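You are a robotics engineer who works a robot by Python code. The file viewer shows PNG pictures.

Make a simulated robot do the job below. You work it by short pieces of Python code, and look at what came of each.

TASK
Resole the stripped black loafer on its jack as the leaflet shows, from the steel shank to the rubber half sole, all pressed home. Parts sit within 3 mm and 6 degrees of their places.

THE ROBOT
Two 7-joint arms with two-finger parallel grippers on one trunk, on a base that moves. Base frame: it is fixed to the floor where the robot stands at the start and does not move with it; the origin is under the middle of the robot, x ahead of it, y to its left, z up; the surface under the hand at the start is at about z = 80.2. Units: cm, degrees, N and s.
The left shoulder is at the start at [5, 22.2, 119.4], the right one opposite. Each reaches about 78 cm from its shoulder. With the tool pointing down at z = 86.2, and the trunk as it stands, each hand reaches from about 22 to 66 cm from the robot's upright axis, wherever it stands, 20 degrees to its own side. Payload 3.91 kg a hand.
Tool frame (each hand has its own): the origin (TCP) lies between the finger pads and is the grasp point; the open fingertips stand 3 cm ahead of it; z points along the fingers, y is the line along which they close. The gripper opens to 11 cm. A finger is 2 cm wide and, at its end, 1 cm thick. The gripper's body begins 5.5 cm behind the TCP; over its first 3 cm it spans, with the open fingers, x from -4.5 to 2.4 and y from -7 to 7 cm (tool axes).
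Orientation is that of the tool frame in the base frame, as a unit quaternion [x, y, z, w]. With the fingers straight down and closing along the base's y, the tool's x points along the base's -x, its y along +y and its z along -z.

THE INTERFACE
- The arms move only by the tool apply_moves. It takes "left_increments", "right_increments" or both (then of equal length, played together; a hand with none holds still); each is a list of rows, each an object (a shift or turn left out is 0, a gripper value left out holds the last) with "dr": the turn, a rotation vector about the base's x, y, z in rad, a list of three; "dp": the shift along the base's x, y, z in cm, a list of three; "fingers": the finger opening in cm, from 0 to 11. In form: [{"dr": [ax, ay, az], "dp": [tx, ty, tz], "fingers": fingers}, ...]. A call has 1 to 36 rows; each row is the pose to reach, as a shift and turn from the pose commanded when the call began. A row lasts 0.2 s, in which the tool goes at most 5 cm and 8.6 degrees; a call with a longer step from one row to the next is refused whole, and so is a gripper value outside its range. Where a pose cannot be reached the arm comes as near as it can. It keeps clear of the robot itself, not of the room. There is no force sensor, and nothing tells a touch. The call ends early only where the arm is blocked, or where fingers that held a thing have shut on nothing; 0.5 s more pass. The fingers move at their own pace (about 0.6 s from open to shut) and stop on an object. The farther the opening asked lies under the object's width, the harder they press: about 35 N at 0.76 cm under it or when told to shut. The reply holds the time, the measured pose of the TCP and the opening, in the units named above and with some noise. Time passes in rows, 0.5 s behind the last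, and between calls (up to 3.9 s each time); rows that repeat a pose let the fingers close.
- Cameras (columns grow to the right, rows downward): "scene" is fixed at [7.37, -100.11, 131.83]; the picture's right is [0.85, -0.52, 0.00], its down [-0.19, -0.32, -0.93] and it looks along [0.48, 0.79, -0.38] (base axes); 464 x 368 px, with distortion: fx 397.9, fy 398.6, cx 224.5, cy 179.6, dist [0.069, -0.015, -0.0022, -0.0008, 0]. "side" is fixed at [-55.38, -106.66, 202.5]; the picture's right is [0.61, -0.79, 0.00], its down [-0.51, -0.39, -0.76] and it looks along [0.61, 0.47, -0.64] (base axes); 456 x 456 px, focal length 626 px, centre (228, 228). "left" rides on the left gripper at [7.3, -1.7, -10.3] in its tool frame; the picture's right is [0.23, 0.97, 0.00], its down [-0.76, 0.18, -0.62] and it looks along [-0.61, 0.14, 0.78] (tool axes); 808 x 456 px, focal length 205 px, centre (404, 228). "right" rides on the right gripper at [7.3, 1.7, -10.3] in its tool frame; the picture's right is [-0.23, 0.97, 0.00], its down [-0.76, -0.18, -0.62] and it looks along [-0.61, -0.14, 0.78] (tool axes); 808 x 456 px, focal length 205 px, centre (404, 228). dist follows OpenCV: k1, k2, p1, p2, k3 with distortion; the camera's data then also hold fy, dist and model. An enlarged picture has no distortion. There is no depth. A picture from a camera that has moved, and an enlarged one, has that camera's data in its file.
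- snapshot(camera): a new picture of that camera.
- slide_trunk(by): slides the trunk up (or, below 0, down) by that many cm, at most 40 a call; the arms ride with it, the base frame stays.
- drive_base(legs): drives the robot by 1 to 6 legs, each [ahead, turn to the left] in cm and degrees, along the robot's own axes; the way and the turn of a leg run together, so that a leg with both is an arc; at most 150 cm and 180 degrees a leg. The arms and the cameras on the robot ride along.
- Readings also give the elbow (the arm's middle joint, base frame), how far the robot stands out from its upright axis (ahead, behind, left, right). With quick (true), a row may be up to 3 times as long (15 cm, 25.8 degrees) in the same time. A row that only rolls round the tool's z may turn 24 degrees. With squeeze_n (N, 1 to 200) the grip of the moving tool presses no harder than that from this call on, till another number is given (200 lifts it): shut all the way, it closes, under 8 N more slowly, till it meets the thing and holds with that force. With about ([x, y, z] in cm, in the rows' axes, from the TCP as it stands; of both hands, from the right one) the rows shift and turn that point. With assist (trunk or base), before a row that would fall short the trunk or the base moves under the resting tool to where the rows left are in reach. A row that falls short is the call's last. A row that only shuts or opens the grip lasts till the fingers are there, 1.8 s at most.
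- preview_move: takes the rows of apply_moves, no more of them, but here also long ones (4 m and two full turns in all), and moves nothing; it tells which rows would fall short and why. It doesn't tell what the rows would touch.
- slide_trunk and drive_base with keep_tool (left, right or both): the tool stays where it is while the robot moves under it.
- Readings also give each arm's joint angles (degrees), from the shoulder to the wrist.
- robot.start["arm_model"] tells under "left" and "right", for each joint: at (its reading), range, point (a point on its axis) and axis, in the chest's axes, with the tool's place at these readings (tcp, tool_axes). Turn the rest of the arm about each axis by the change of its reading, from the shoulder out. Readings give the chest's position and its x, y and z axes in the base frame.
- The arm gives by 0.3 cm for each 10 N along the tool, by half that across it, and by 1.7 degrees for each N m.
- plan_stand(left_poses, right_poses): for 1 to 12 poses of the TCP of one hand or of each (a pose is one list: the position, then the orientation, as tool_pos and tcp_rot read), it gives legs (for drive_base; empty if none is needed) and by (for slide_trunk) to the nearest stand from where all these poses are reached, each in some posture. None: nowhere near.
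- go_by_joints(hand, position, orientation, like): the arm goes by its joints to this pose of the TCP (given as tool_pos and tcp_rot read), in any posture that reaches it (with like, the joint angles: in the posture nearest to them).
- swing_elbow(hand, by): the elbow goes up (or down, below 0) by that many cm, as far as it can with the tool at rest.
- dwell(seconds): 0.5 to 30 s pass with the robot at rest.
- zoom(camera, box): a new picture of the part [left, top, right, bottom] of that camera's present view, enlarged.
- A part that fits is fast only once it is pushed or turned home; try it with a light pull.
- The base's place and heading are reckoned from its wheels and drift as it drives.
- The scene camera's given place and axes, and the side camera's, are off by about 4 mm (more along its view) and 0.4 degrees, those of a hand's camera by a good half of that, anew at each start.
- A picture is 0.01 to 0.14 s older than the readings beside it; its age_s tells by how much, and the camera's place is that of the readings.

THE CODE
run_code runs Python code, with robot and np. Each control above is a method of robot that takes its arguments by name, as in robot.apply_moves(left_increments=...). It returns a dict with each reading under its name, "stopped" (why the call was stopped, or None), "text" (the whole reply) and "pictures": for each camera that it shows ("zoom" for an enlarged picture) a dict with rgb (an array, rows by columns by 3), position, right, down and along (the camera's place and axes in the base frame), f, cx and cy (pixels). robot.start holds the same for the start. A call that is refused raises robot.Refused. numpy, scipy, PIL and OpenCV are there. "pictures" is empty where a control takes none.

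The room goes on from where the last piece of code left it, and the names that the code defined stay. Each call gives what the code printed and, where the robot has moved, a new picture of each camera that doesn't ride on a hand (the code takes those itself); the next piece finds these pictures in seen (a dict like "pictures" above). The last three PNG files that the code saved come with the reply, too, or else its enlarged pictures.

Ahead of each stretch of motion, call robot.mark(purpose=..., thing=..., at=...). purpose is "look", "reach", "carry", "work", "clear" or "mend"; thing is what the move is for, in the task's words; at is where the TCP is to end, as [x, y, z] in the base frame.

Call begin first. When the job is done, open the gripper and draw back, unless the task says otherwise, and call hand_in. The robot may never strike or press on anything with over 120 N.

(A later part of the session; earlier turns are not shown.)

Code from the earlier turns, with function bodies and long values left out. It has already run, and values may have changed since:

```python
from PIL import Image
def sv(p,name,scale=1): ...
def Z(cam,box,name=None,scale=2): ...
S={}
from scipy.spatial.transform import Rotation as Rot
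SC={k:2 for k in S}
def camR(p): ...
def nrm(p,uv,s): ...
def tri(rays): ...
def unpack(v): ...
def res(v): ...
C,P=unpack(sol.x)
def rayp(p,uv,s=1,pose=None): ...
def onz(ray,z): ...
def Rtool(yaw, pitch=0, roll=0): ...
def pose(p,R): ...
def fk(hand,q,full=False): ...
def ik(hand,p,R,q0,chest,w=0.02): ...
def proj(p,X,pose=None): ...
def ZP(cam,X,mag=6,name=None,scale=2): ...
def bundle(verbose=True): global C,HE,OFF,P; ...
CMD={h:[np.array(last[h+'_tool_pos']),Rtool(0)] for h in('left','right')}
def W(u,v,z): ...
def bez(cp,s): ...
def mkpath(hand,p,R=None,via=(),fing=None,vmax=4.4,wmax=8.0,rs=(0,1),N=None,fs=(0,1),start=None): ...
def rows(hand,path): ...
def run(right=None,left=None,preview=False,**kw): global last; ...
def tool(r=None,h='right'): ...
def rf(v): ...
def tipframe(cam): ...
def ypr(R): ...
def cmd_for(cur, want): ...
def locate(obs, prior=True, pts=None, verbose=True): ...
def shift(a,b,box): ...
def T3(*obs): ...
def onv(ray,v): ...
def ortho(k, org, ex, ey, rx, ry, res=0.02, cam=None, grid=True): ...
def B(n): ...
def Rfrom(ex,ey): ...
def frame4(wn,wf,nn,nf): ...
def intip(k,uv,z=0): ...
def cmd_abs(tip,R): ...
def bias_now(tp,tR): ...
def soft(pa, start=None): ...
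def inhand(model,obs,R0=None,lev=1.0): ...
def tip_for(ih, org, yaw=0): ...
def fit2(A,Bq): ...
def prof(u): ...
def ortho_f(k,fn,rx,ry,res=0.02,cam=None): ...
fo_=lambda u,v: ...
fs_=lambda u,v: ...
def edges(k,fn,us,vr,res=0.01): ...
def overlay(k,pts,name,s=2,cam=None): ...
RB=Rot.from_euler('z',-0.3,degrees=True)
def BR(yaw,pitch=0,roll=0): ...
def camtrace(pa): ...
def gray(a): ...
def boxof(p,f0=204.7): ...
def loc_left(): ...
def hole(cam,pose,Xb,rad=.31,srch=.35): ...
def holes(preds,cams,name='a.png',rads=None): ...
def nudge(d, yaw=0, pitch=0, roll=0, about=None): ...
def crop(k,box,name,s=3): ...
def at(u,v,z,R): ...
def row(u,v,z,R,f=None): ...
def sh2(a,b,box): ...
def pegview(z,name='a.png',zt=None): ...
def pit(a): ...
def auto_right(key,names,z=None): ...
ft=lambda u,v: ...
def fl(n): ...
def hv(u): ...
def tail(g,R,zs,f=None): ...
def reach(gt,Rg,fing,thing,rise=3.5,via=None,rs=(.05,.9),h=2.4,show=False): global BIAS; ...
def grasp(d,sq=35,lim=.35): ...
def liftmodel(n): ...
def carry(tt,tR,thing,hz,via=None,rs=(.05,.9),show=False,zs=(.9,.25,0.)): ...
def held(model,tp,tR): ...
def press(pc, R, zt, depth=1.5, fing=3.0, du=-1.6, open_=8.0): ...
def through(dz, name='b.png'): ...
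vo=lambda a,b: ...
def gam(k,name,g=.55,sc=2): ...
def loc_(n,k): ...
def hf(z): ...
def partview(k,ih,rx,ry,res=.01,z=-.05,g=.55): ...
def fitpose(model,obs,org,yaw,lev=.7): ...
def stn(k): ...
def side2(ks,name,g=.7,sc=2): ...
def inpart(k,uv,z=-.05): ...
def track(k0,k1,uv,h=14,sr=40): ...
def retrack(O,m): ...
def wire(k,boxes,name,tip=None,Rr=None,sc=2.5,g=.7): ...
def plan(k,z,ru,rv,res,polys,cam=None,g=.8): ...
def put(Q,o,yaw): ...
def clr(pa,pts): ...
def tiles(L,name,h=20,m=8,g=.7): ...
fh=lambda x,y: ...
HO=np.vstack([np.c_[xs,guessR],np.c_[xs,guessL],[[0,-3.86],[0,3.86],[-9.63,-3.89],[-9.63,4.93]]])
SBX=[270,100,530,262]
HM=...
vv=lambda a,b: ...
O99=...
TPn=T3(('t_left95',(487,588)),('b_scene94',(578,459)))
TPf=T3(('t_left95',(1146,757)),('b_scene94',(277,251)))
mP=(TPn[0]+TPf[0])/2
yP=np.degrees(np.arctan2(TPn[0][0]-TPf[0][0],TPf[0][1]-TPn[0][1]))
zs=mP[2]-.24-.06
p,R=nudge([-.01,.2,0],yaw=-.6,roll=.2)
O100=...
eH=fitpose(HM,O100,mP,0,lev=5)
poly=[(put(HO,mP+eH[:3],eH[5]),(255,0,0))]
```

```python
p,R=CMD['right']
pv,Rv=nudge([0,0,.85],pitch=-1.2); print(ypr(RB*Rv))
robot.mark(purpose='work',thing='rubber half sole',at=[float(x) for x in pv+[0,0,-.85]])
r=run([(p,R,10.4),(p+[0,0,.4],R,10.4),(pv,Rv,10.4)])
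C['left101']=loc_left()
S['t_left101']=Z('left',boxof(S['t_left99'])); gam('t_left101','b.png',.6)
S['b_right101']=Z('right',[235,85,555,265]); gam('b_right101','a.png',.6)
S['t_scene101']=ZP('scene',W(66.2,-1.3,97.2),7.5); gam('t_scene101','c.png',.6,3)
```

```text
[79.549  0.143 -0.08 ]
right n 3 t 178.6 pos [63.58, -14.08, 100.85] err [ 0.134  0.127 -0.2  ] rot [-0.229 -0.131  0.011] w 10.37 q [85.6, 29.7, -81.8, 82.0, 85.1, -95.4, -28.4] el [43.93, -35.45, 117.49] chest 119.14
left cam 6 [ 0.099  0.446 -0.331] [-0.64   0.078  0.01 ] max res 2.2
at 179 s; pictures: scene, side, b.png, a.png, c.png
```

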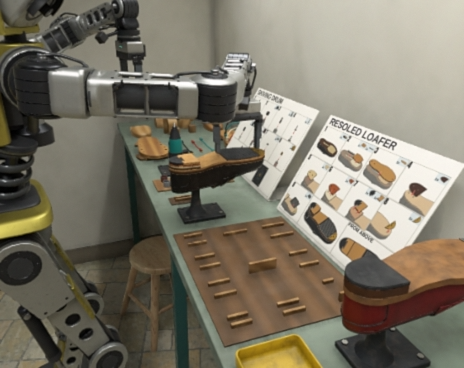

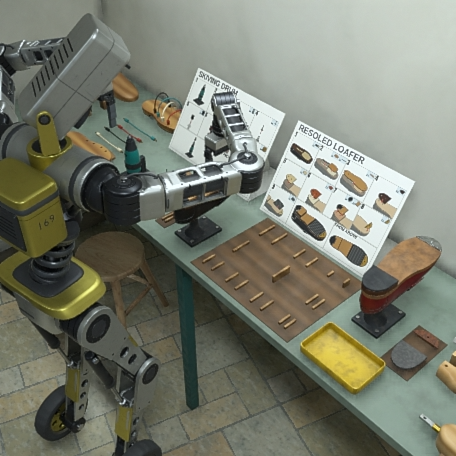

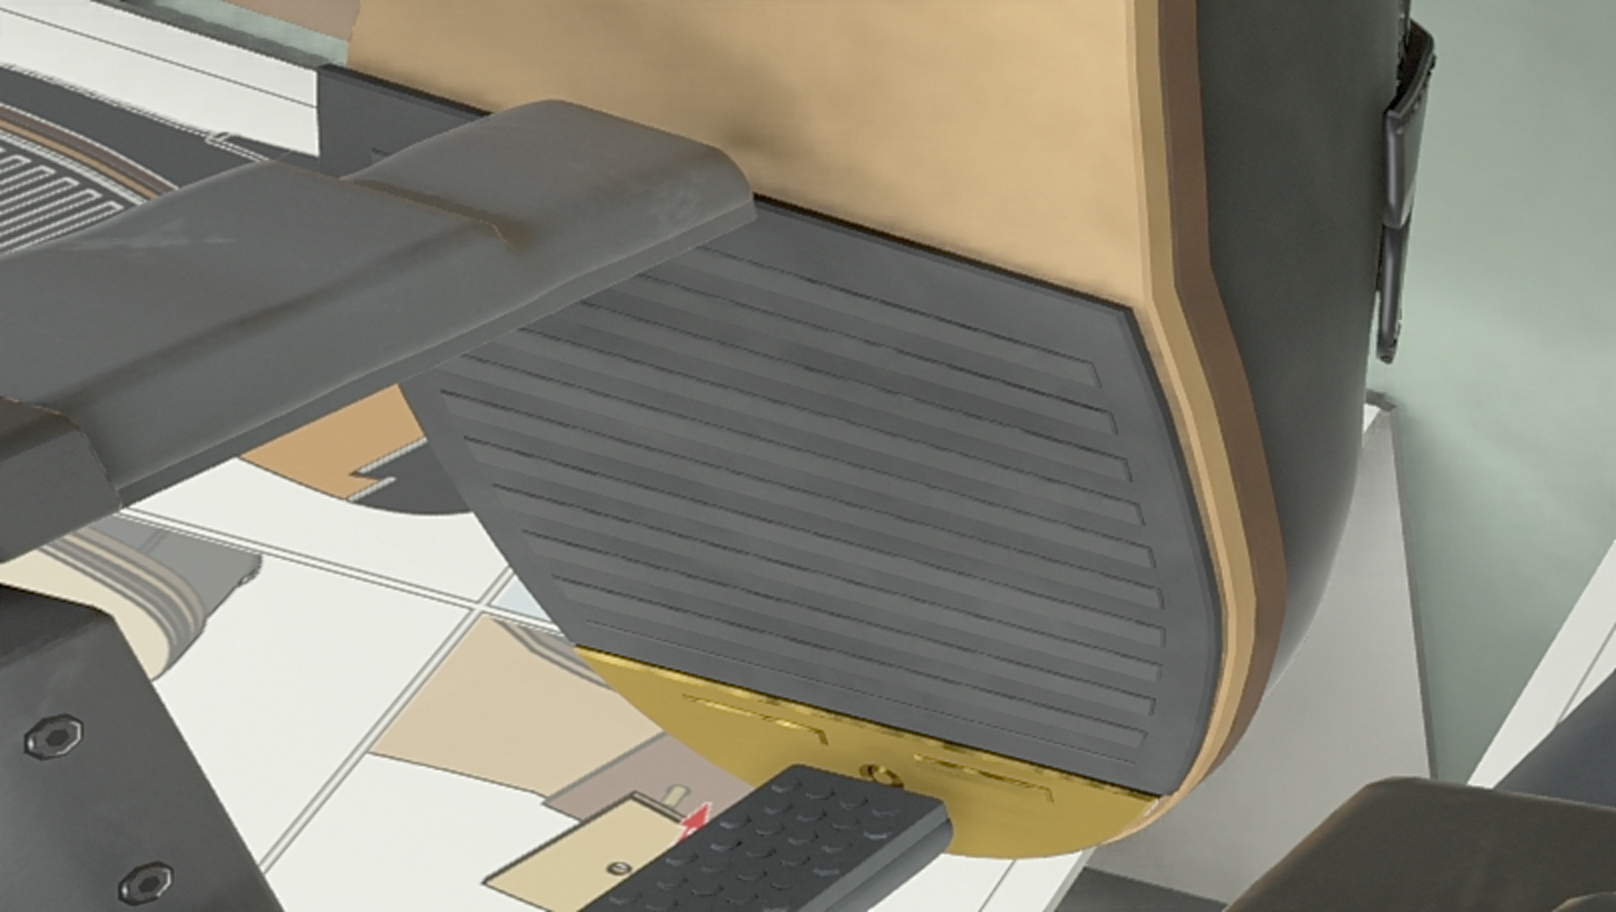

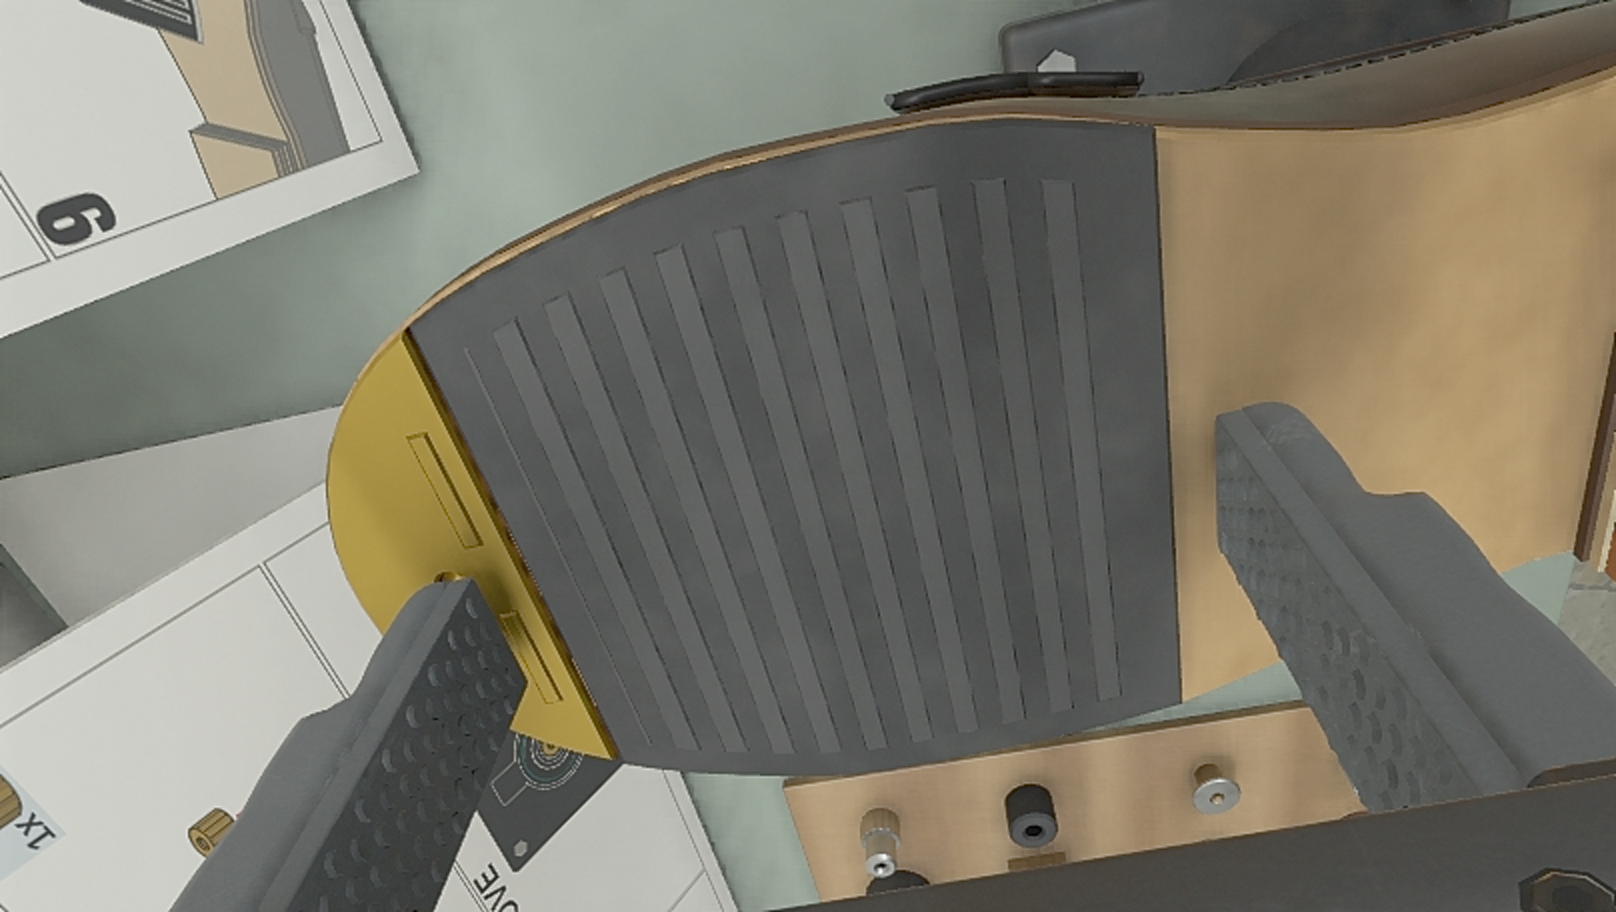

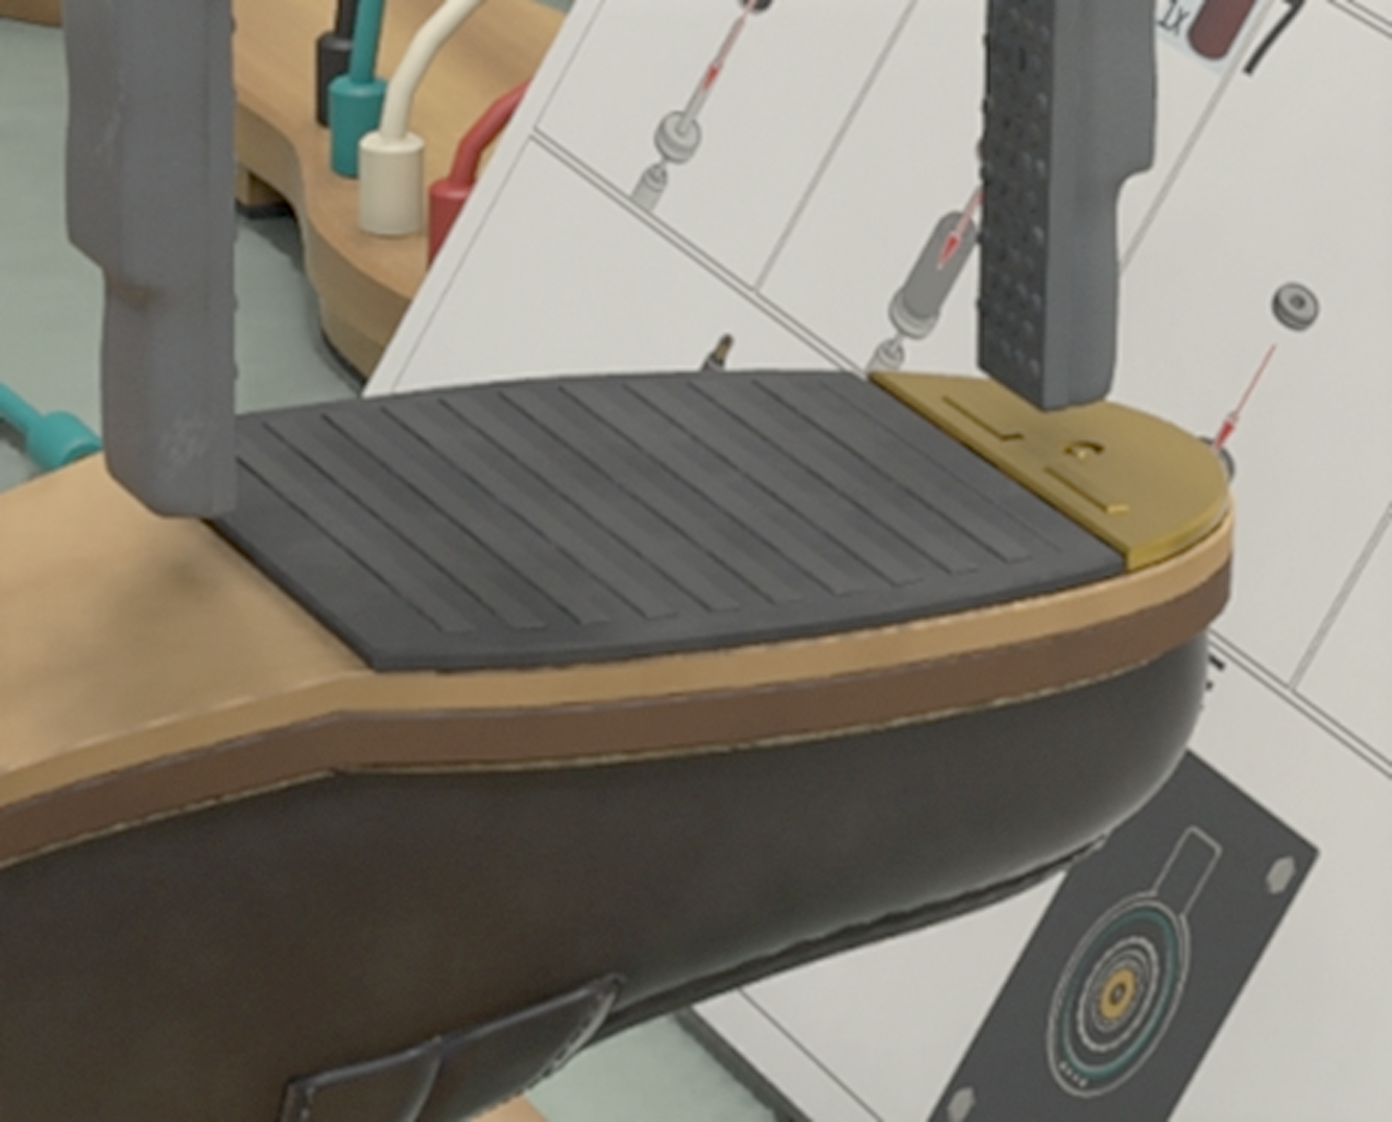

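```python
p,R=CMD['right']; pc=np.r_[p[:2],100.23]
r=run([(p,R,3.0)]+[(pc+[0,0,z],R,3.0) for z in(.35,0,-.45,-1.0,-1.4)])
C['left102']=loc_left()
S['t_left102']=Z('left',boxof(S['t_left99'])); gam('t_left102','b.png',.6)
S['b_right102']=Z('right',[235,85,555,265]); gam('b_right102','a.png',.6)
S['t_scene102']=ZP('scene',W(66.2,-1.3,97.2),7.5); gam('t_scene102','c.png',.6,3)
for n,uv in dict(ln=(373,660),rib=(450,630),rn=(1122,565),plate=(1085,450),outsole=(340,712),strap=(615,985)).items(): print(n,np.array(track('t_scene101','t_scene102',uv,8,10))-uv)
```

```text
right n 6 t 183.5 pos [63.6, -14.14, 100.4] err [0.154 0.067 1.57 ] rot [-0.008 -0.394 -0.077] w 3.15 q [84.5, 29.8, -81.7, 81.7, 84.3, -94.5, -28.8] el [43.93, -35.14, 116.87] chest 119.21
left cam 6 [-0.06   0.49  -0.295] [-0.673  0.005 -0.029] max res 2.2
ln [0.759 0.796]
rib [0.102 1.085]
rn [0.405 0.545]
plate [-29.856   3.295]
outsole [-0.951  0.277]
strap [-0.214 -0.07 ]
at 184 s; pictures: scene, side, b.png, a.png, c.png
```

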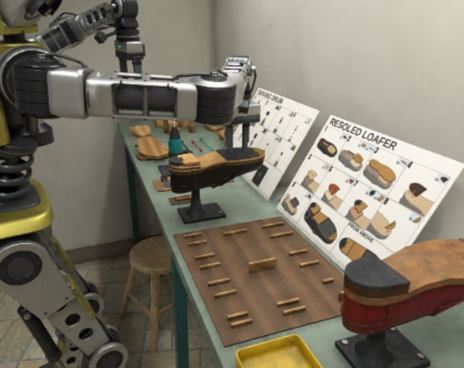

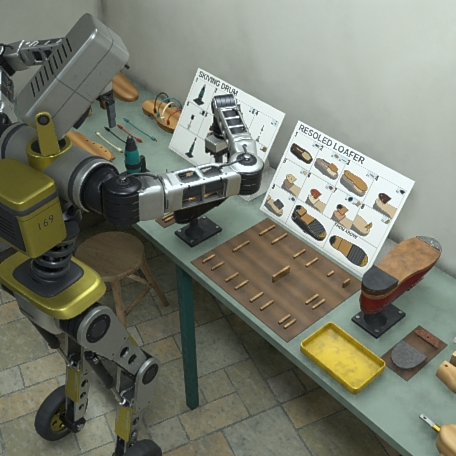

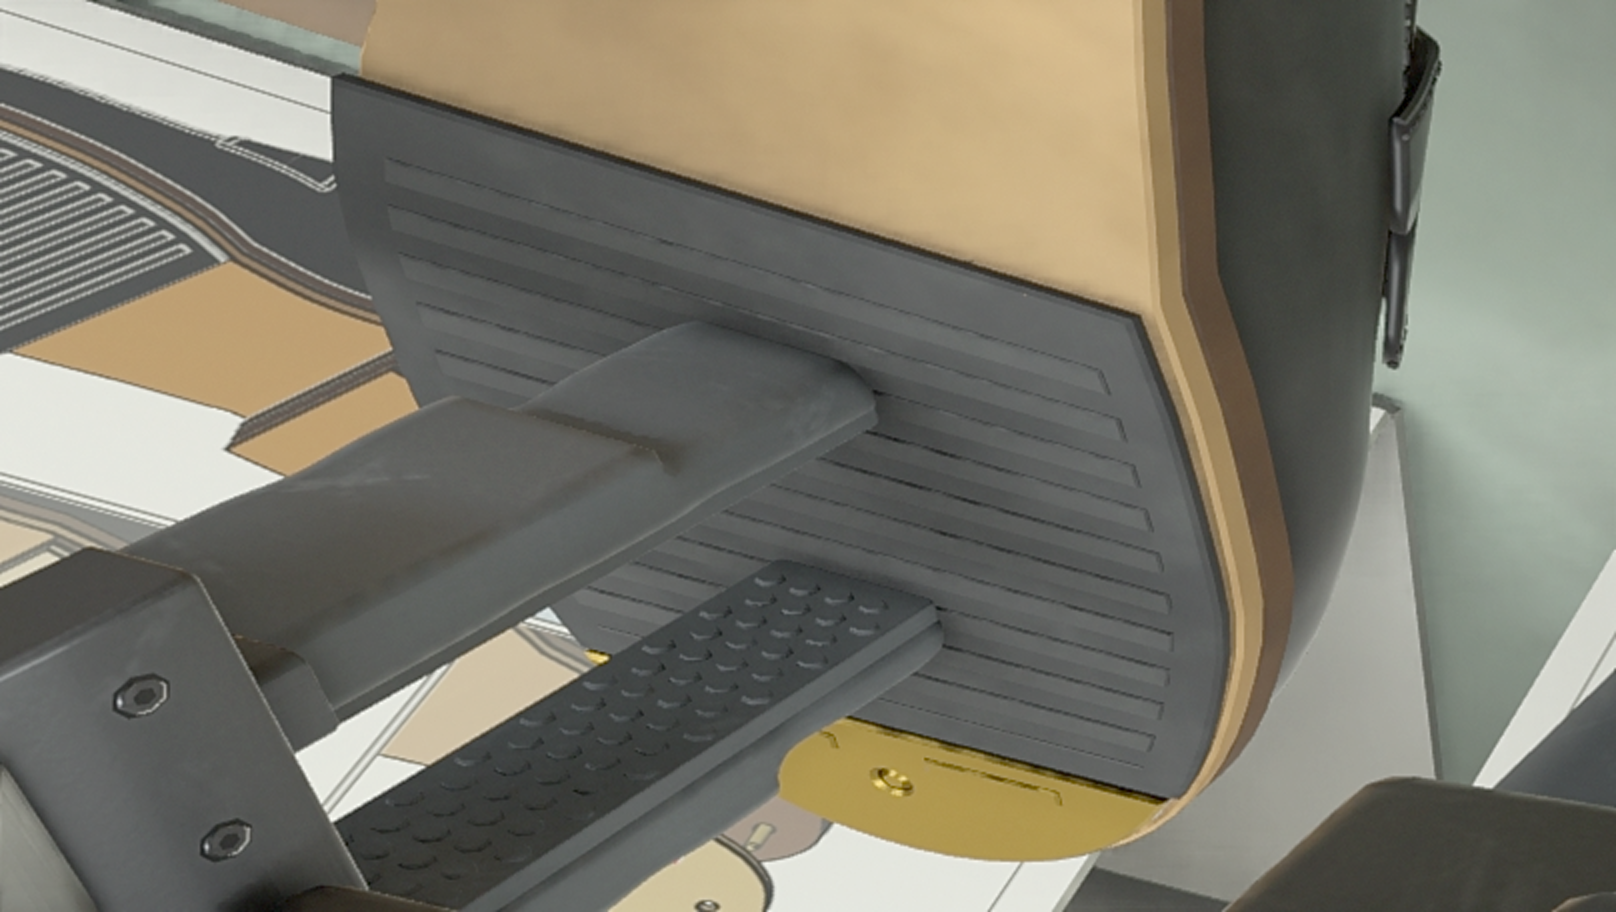

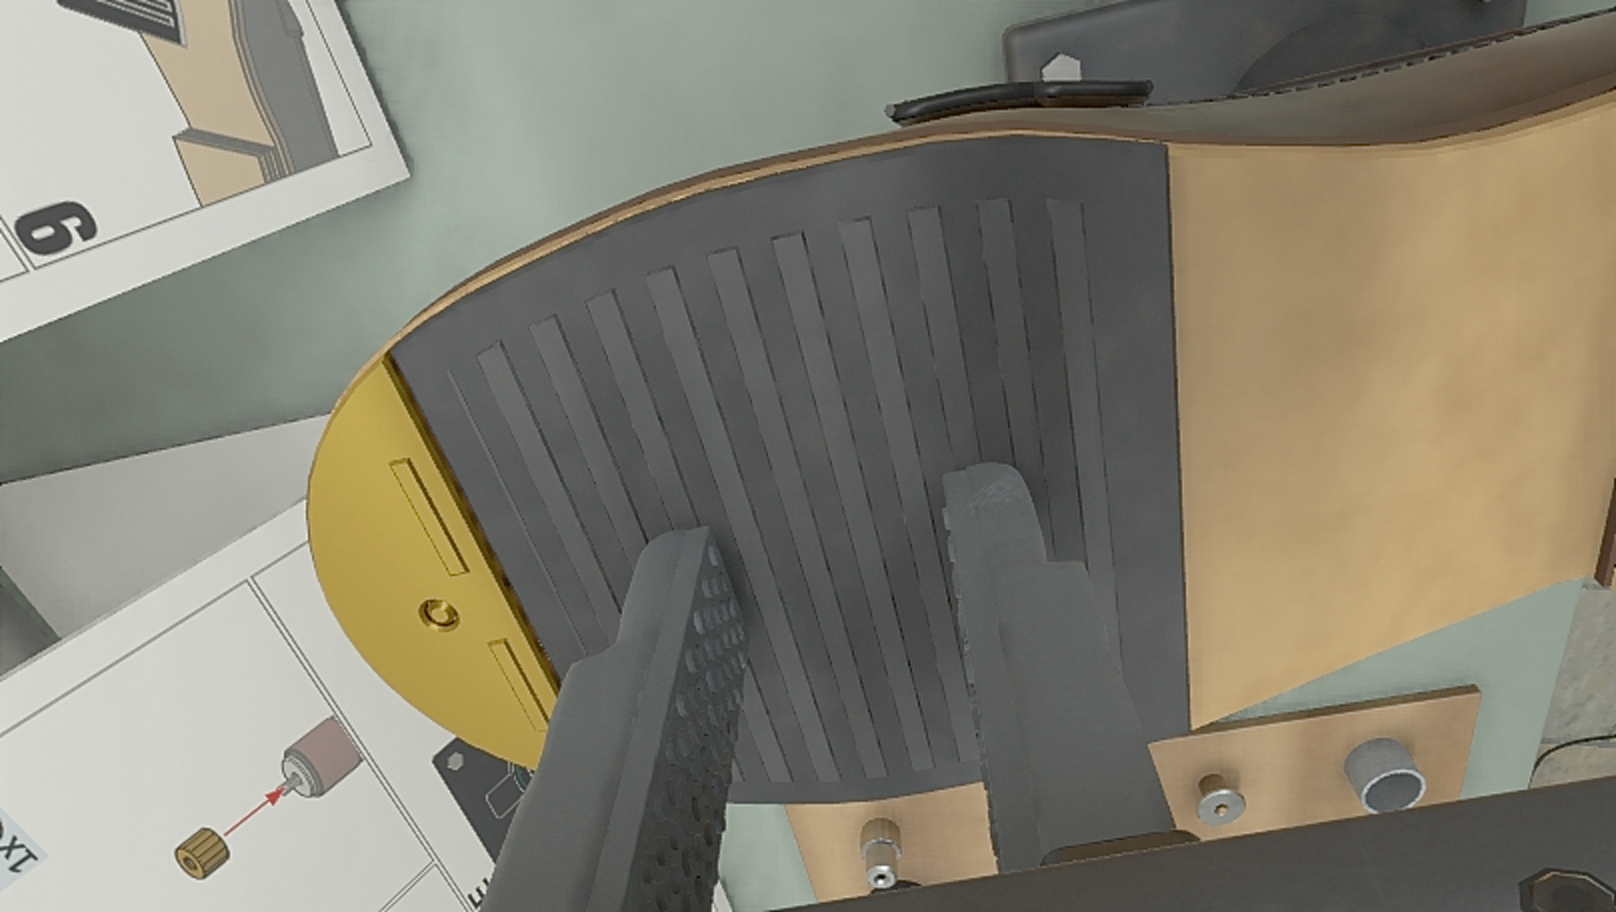

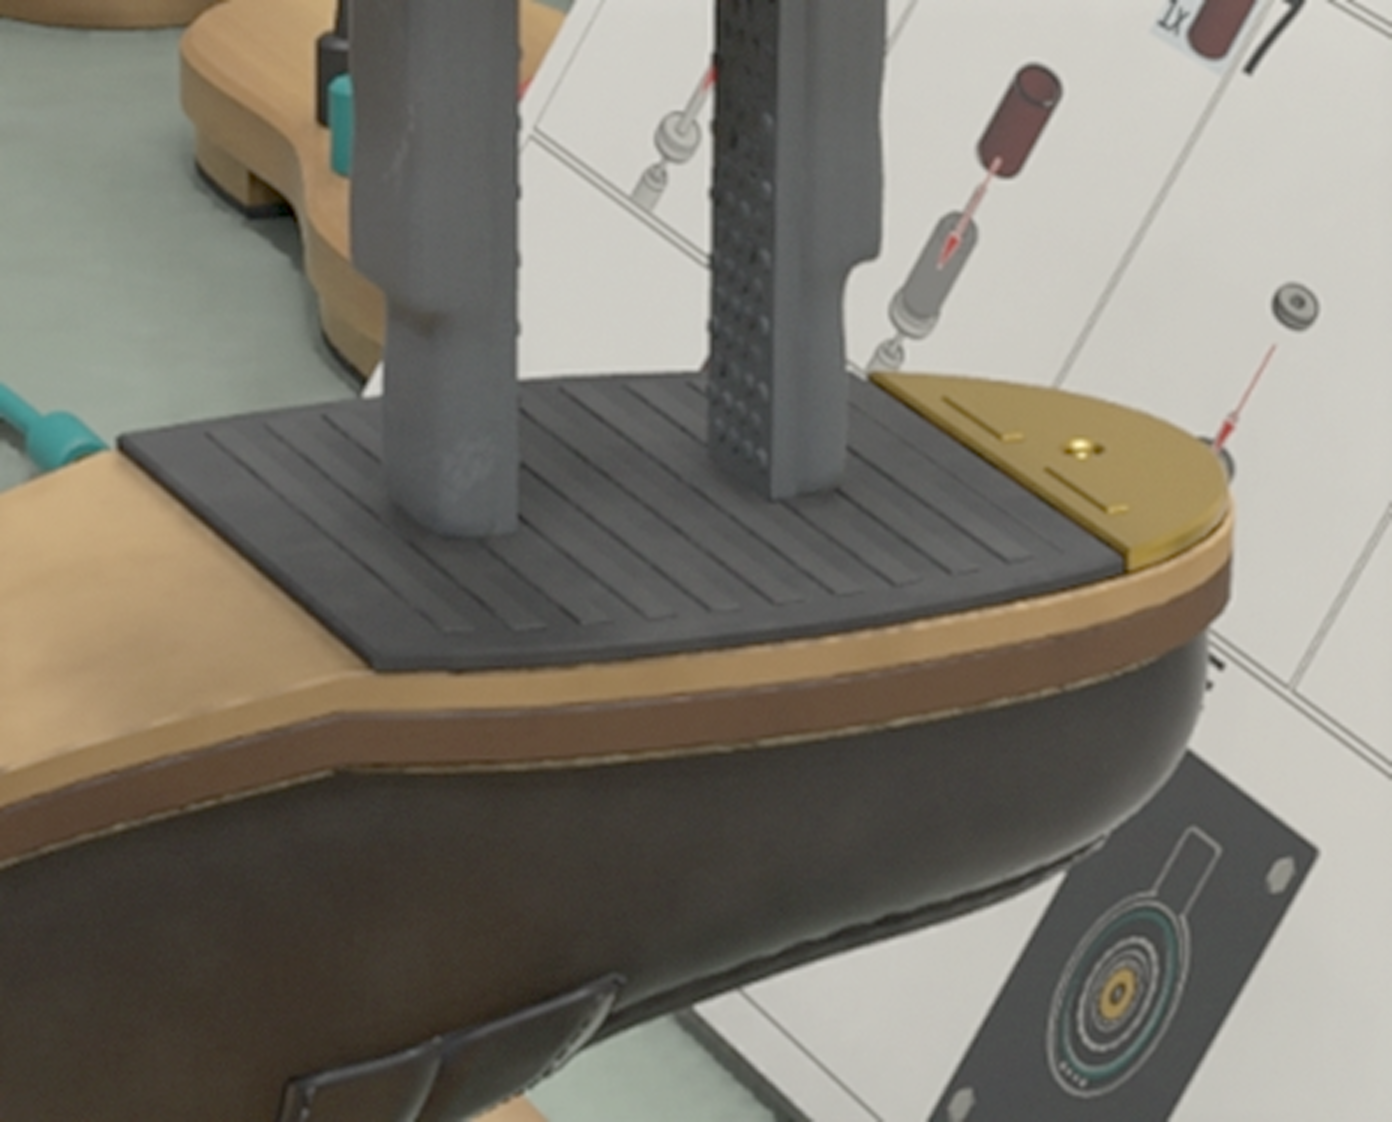

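```python
p,R=CMD['right']; pq=np.r_[p[:2],100.06]
Rs=[R*Rot.from_euler('z',a,degrees=True) for a in(22.5,45,67.5,90)]; print(ypr(RB*Rs[-1]))
ph=pq+[0,0,1.0]
pa=[(pq+[0,0,-.3],R,None),(pq+[0,0,.5],R,None),(ph,R,None)]+[(ph,Rr,f) for Rr,f in zip(Rs,(5,7,9,10.9))]+[(pq+[0,0,z],Rs[-1],10.9) for z in(.5,.15,0)]
print(robot.preview_move(right_increments=rows('right',pa))['text'])
robot.mark(purpose='work',thing='rubber half sole',at=[float(x) for x in pq])
r=run(pa)
C['left103']=loc_left()
S['t_left103']=Z('left',boxof(S['t_left99'])); gam('t_left103','b.png',.6)
S['b_right103']=Z('right',SBX); gam('b_right103','a.png',.6)
S['t_scene103']=ZP('scene',W(66.2,-1.3,97.2),7.5); gam('t_scene103','c.png',.6,3)
```

```text
[-10.451   0.08    0.143]
every row is in reach
right n 10 t 185.8 pos [63.42, -14.31, 100.03] err [-0.026 -0.103 -0.03 ] rot [ 0.081 -0.144 -0.176] w 10.9 q [83.0, 29.9, -80.2, 82.2, 83.1, -95.1, 61.7] el [43.88, -35.33, 116.73] chest 119.35
left cam 6 [ 0.094  0.433 -0.306] [-0.619  0.087 -0.012] max res 1.5
at 186 s; pictures: scene, side, b.png, a.png, c.png
```

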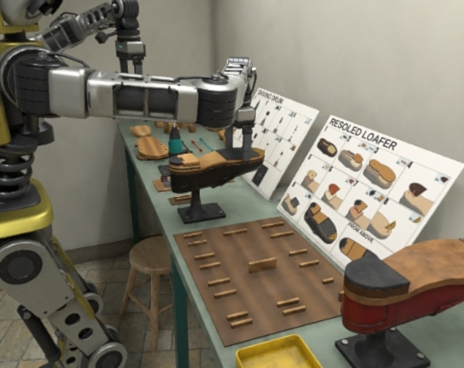

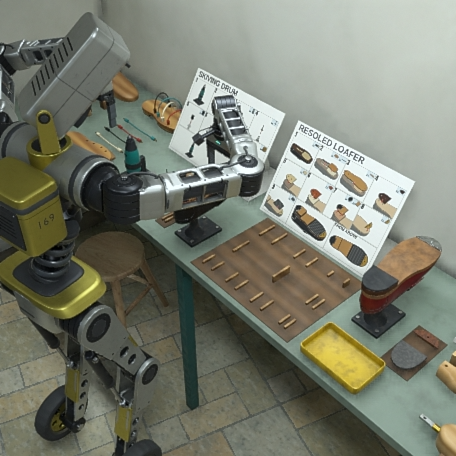

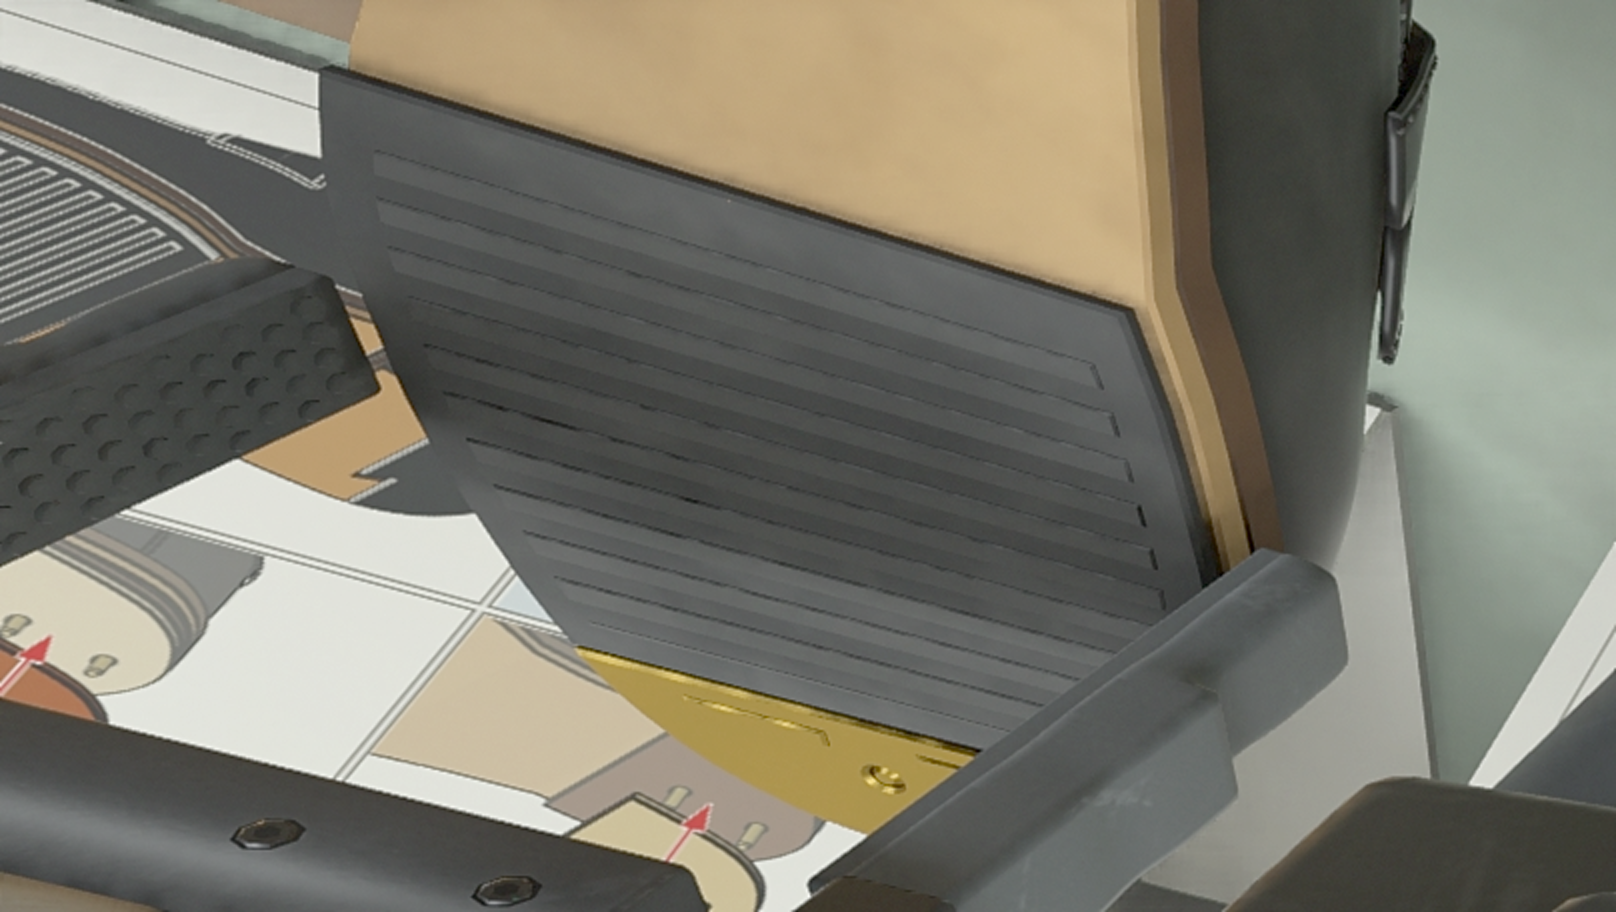

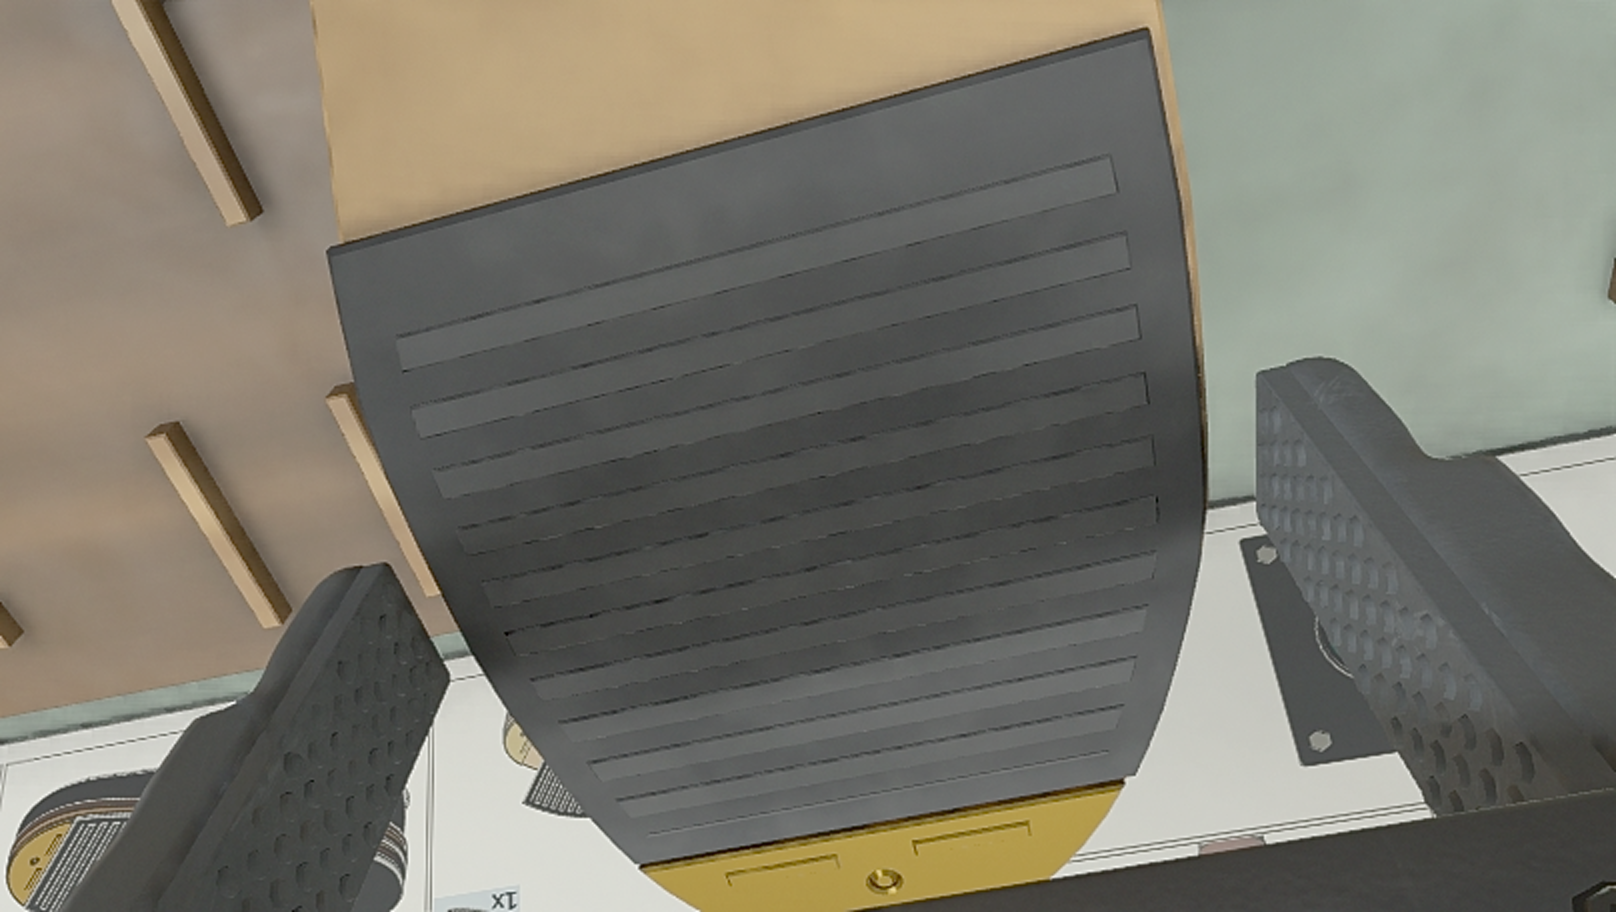

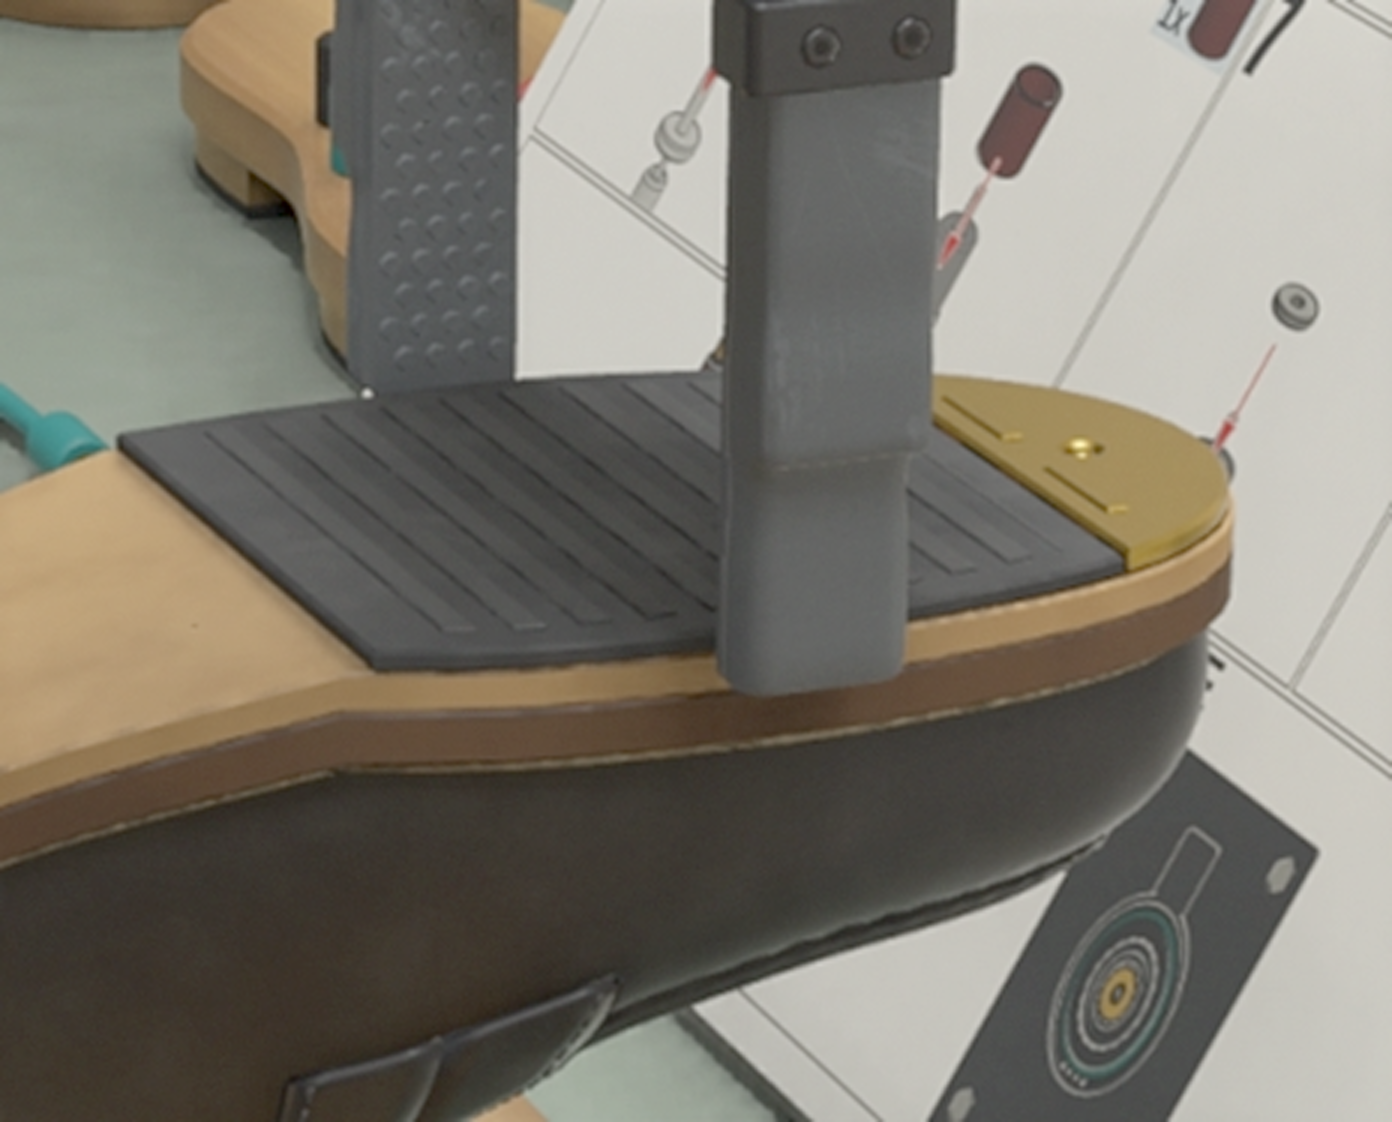

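```python
O103={'b_right103':dict(ln=(328,251),lf=(1150,32),rf=(1135,775),rn=(639,864))}
ih=inhand(HM,O103,lev=.3)
Image.fromarray(partview('b_right103',ih,(-10.5,2),(-6,6.5),res=.0125,g=.6)).save('a.png')
```

```text
tip in part [-4.926  0.341 -0.182] rot [ 0.196 -0.116  0.968] res {'ln': 5.5, 'lf': 2.9, 'rf': 4.7, 'rn': 0.4}
at 186 s; pictures: a.png
```

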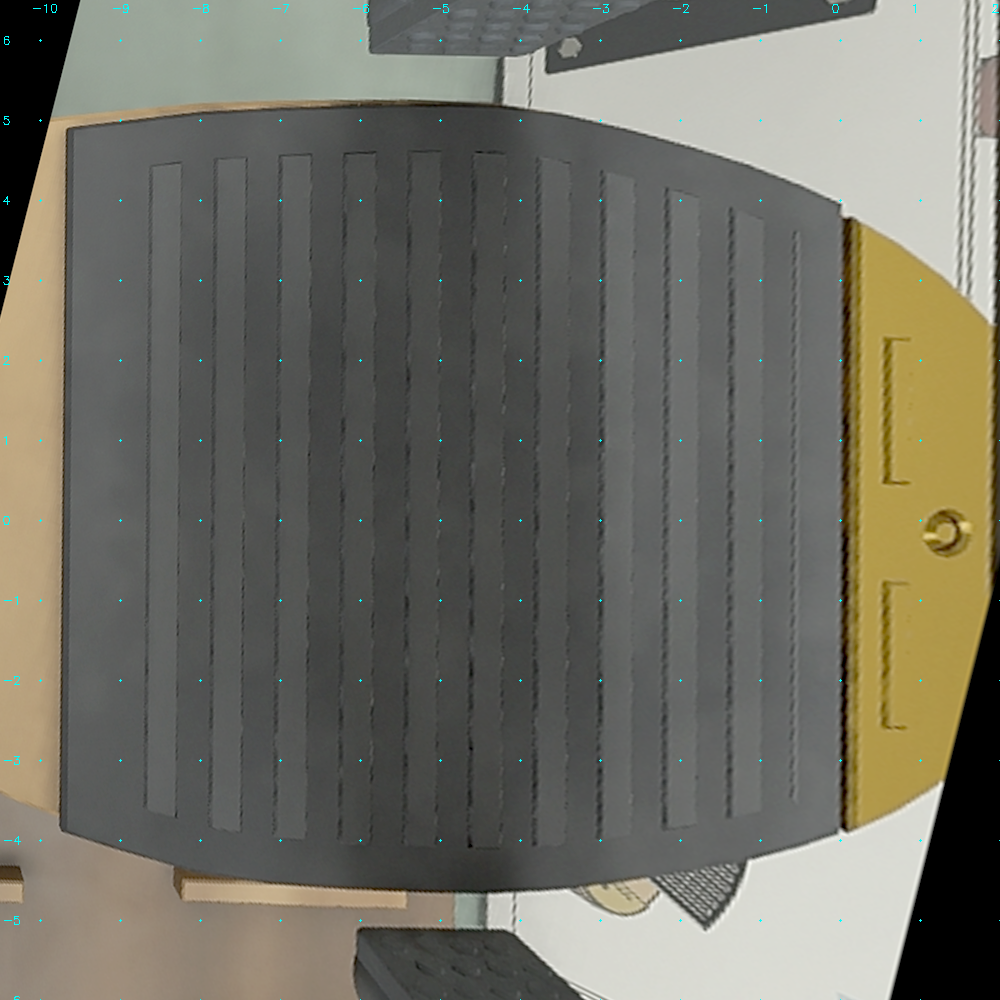

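```python
p,R=CMD['right']
r=run([(p,R,0.0)],squeeze_n=2)
C['left104']=loc_left()
S['t_left104']=Z('left',boxof(S['t_left99'])); gam('t_left104','b.png',.6)
S['b_right104']=Z('right',SBX); gam('b_right104','a.png',.6)
S['t_scene104']=ZP('scene',W(66.2,-1.3,97.2),7.5); gam('t_scene104','c.png',.6,3)
ih=inhand(HM,retrack(O103,{'b_right103':'b_right104'}),lev=.3)
TK=dict(ln=(373,660),lf=(122,440),rib=(450,630),plate=(1085,450),pcorner=(1128,560),outsole=(340,712),strap=(615,985))
for n,uv in TK.items(): print(n,np.array(track('t_scene103','t_scene104',uv,8,10))-uv)
```

```text
right n 1 t 187.7 pos [63.56, -14.27, 99.92] err [ 0.114 -0.063 -0.14 ] rot [-0.231  0.229 -0.176] w 9.72 q [83.1, 29.7, -80.3, 81.9, 83.1, -95.4, 61.5] el [44.1, -35.28, 116.39] chest 119.35
left cam 6 [ 0.083  0.421 -0.288] [-0.592  0.08  -0.007] max res 1.9
tip in part [-4.927  0.298 -0.163] rot [ 0.116 -0.164  1.089] res {'ln': 6.6, 'lf': 2.5, 'rf': 3.5, 'rn': 0.3}
ln [ 3.369 -2.092]
lf [-0.586 -0.527]
rib [-0.324 -7.548]
plate [-0.162 -0.121]
pcorner [-0.146 -1.691]
outsole [ 4.818 -3.907]
strap [-0.145 -0.257]
at 188 s; pictures: scene, side, b.png, a.png, c.png
```

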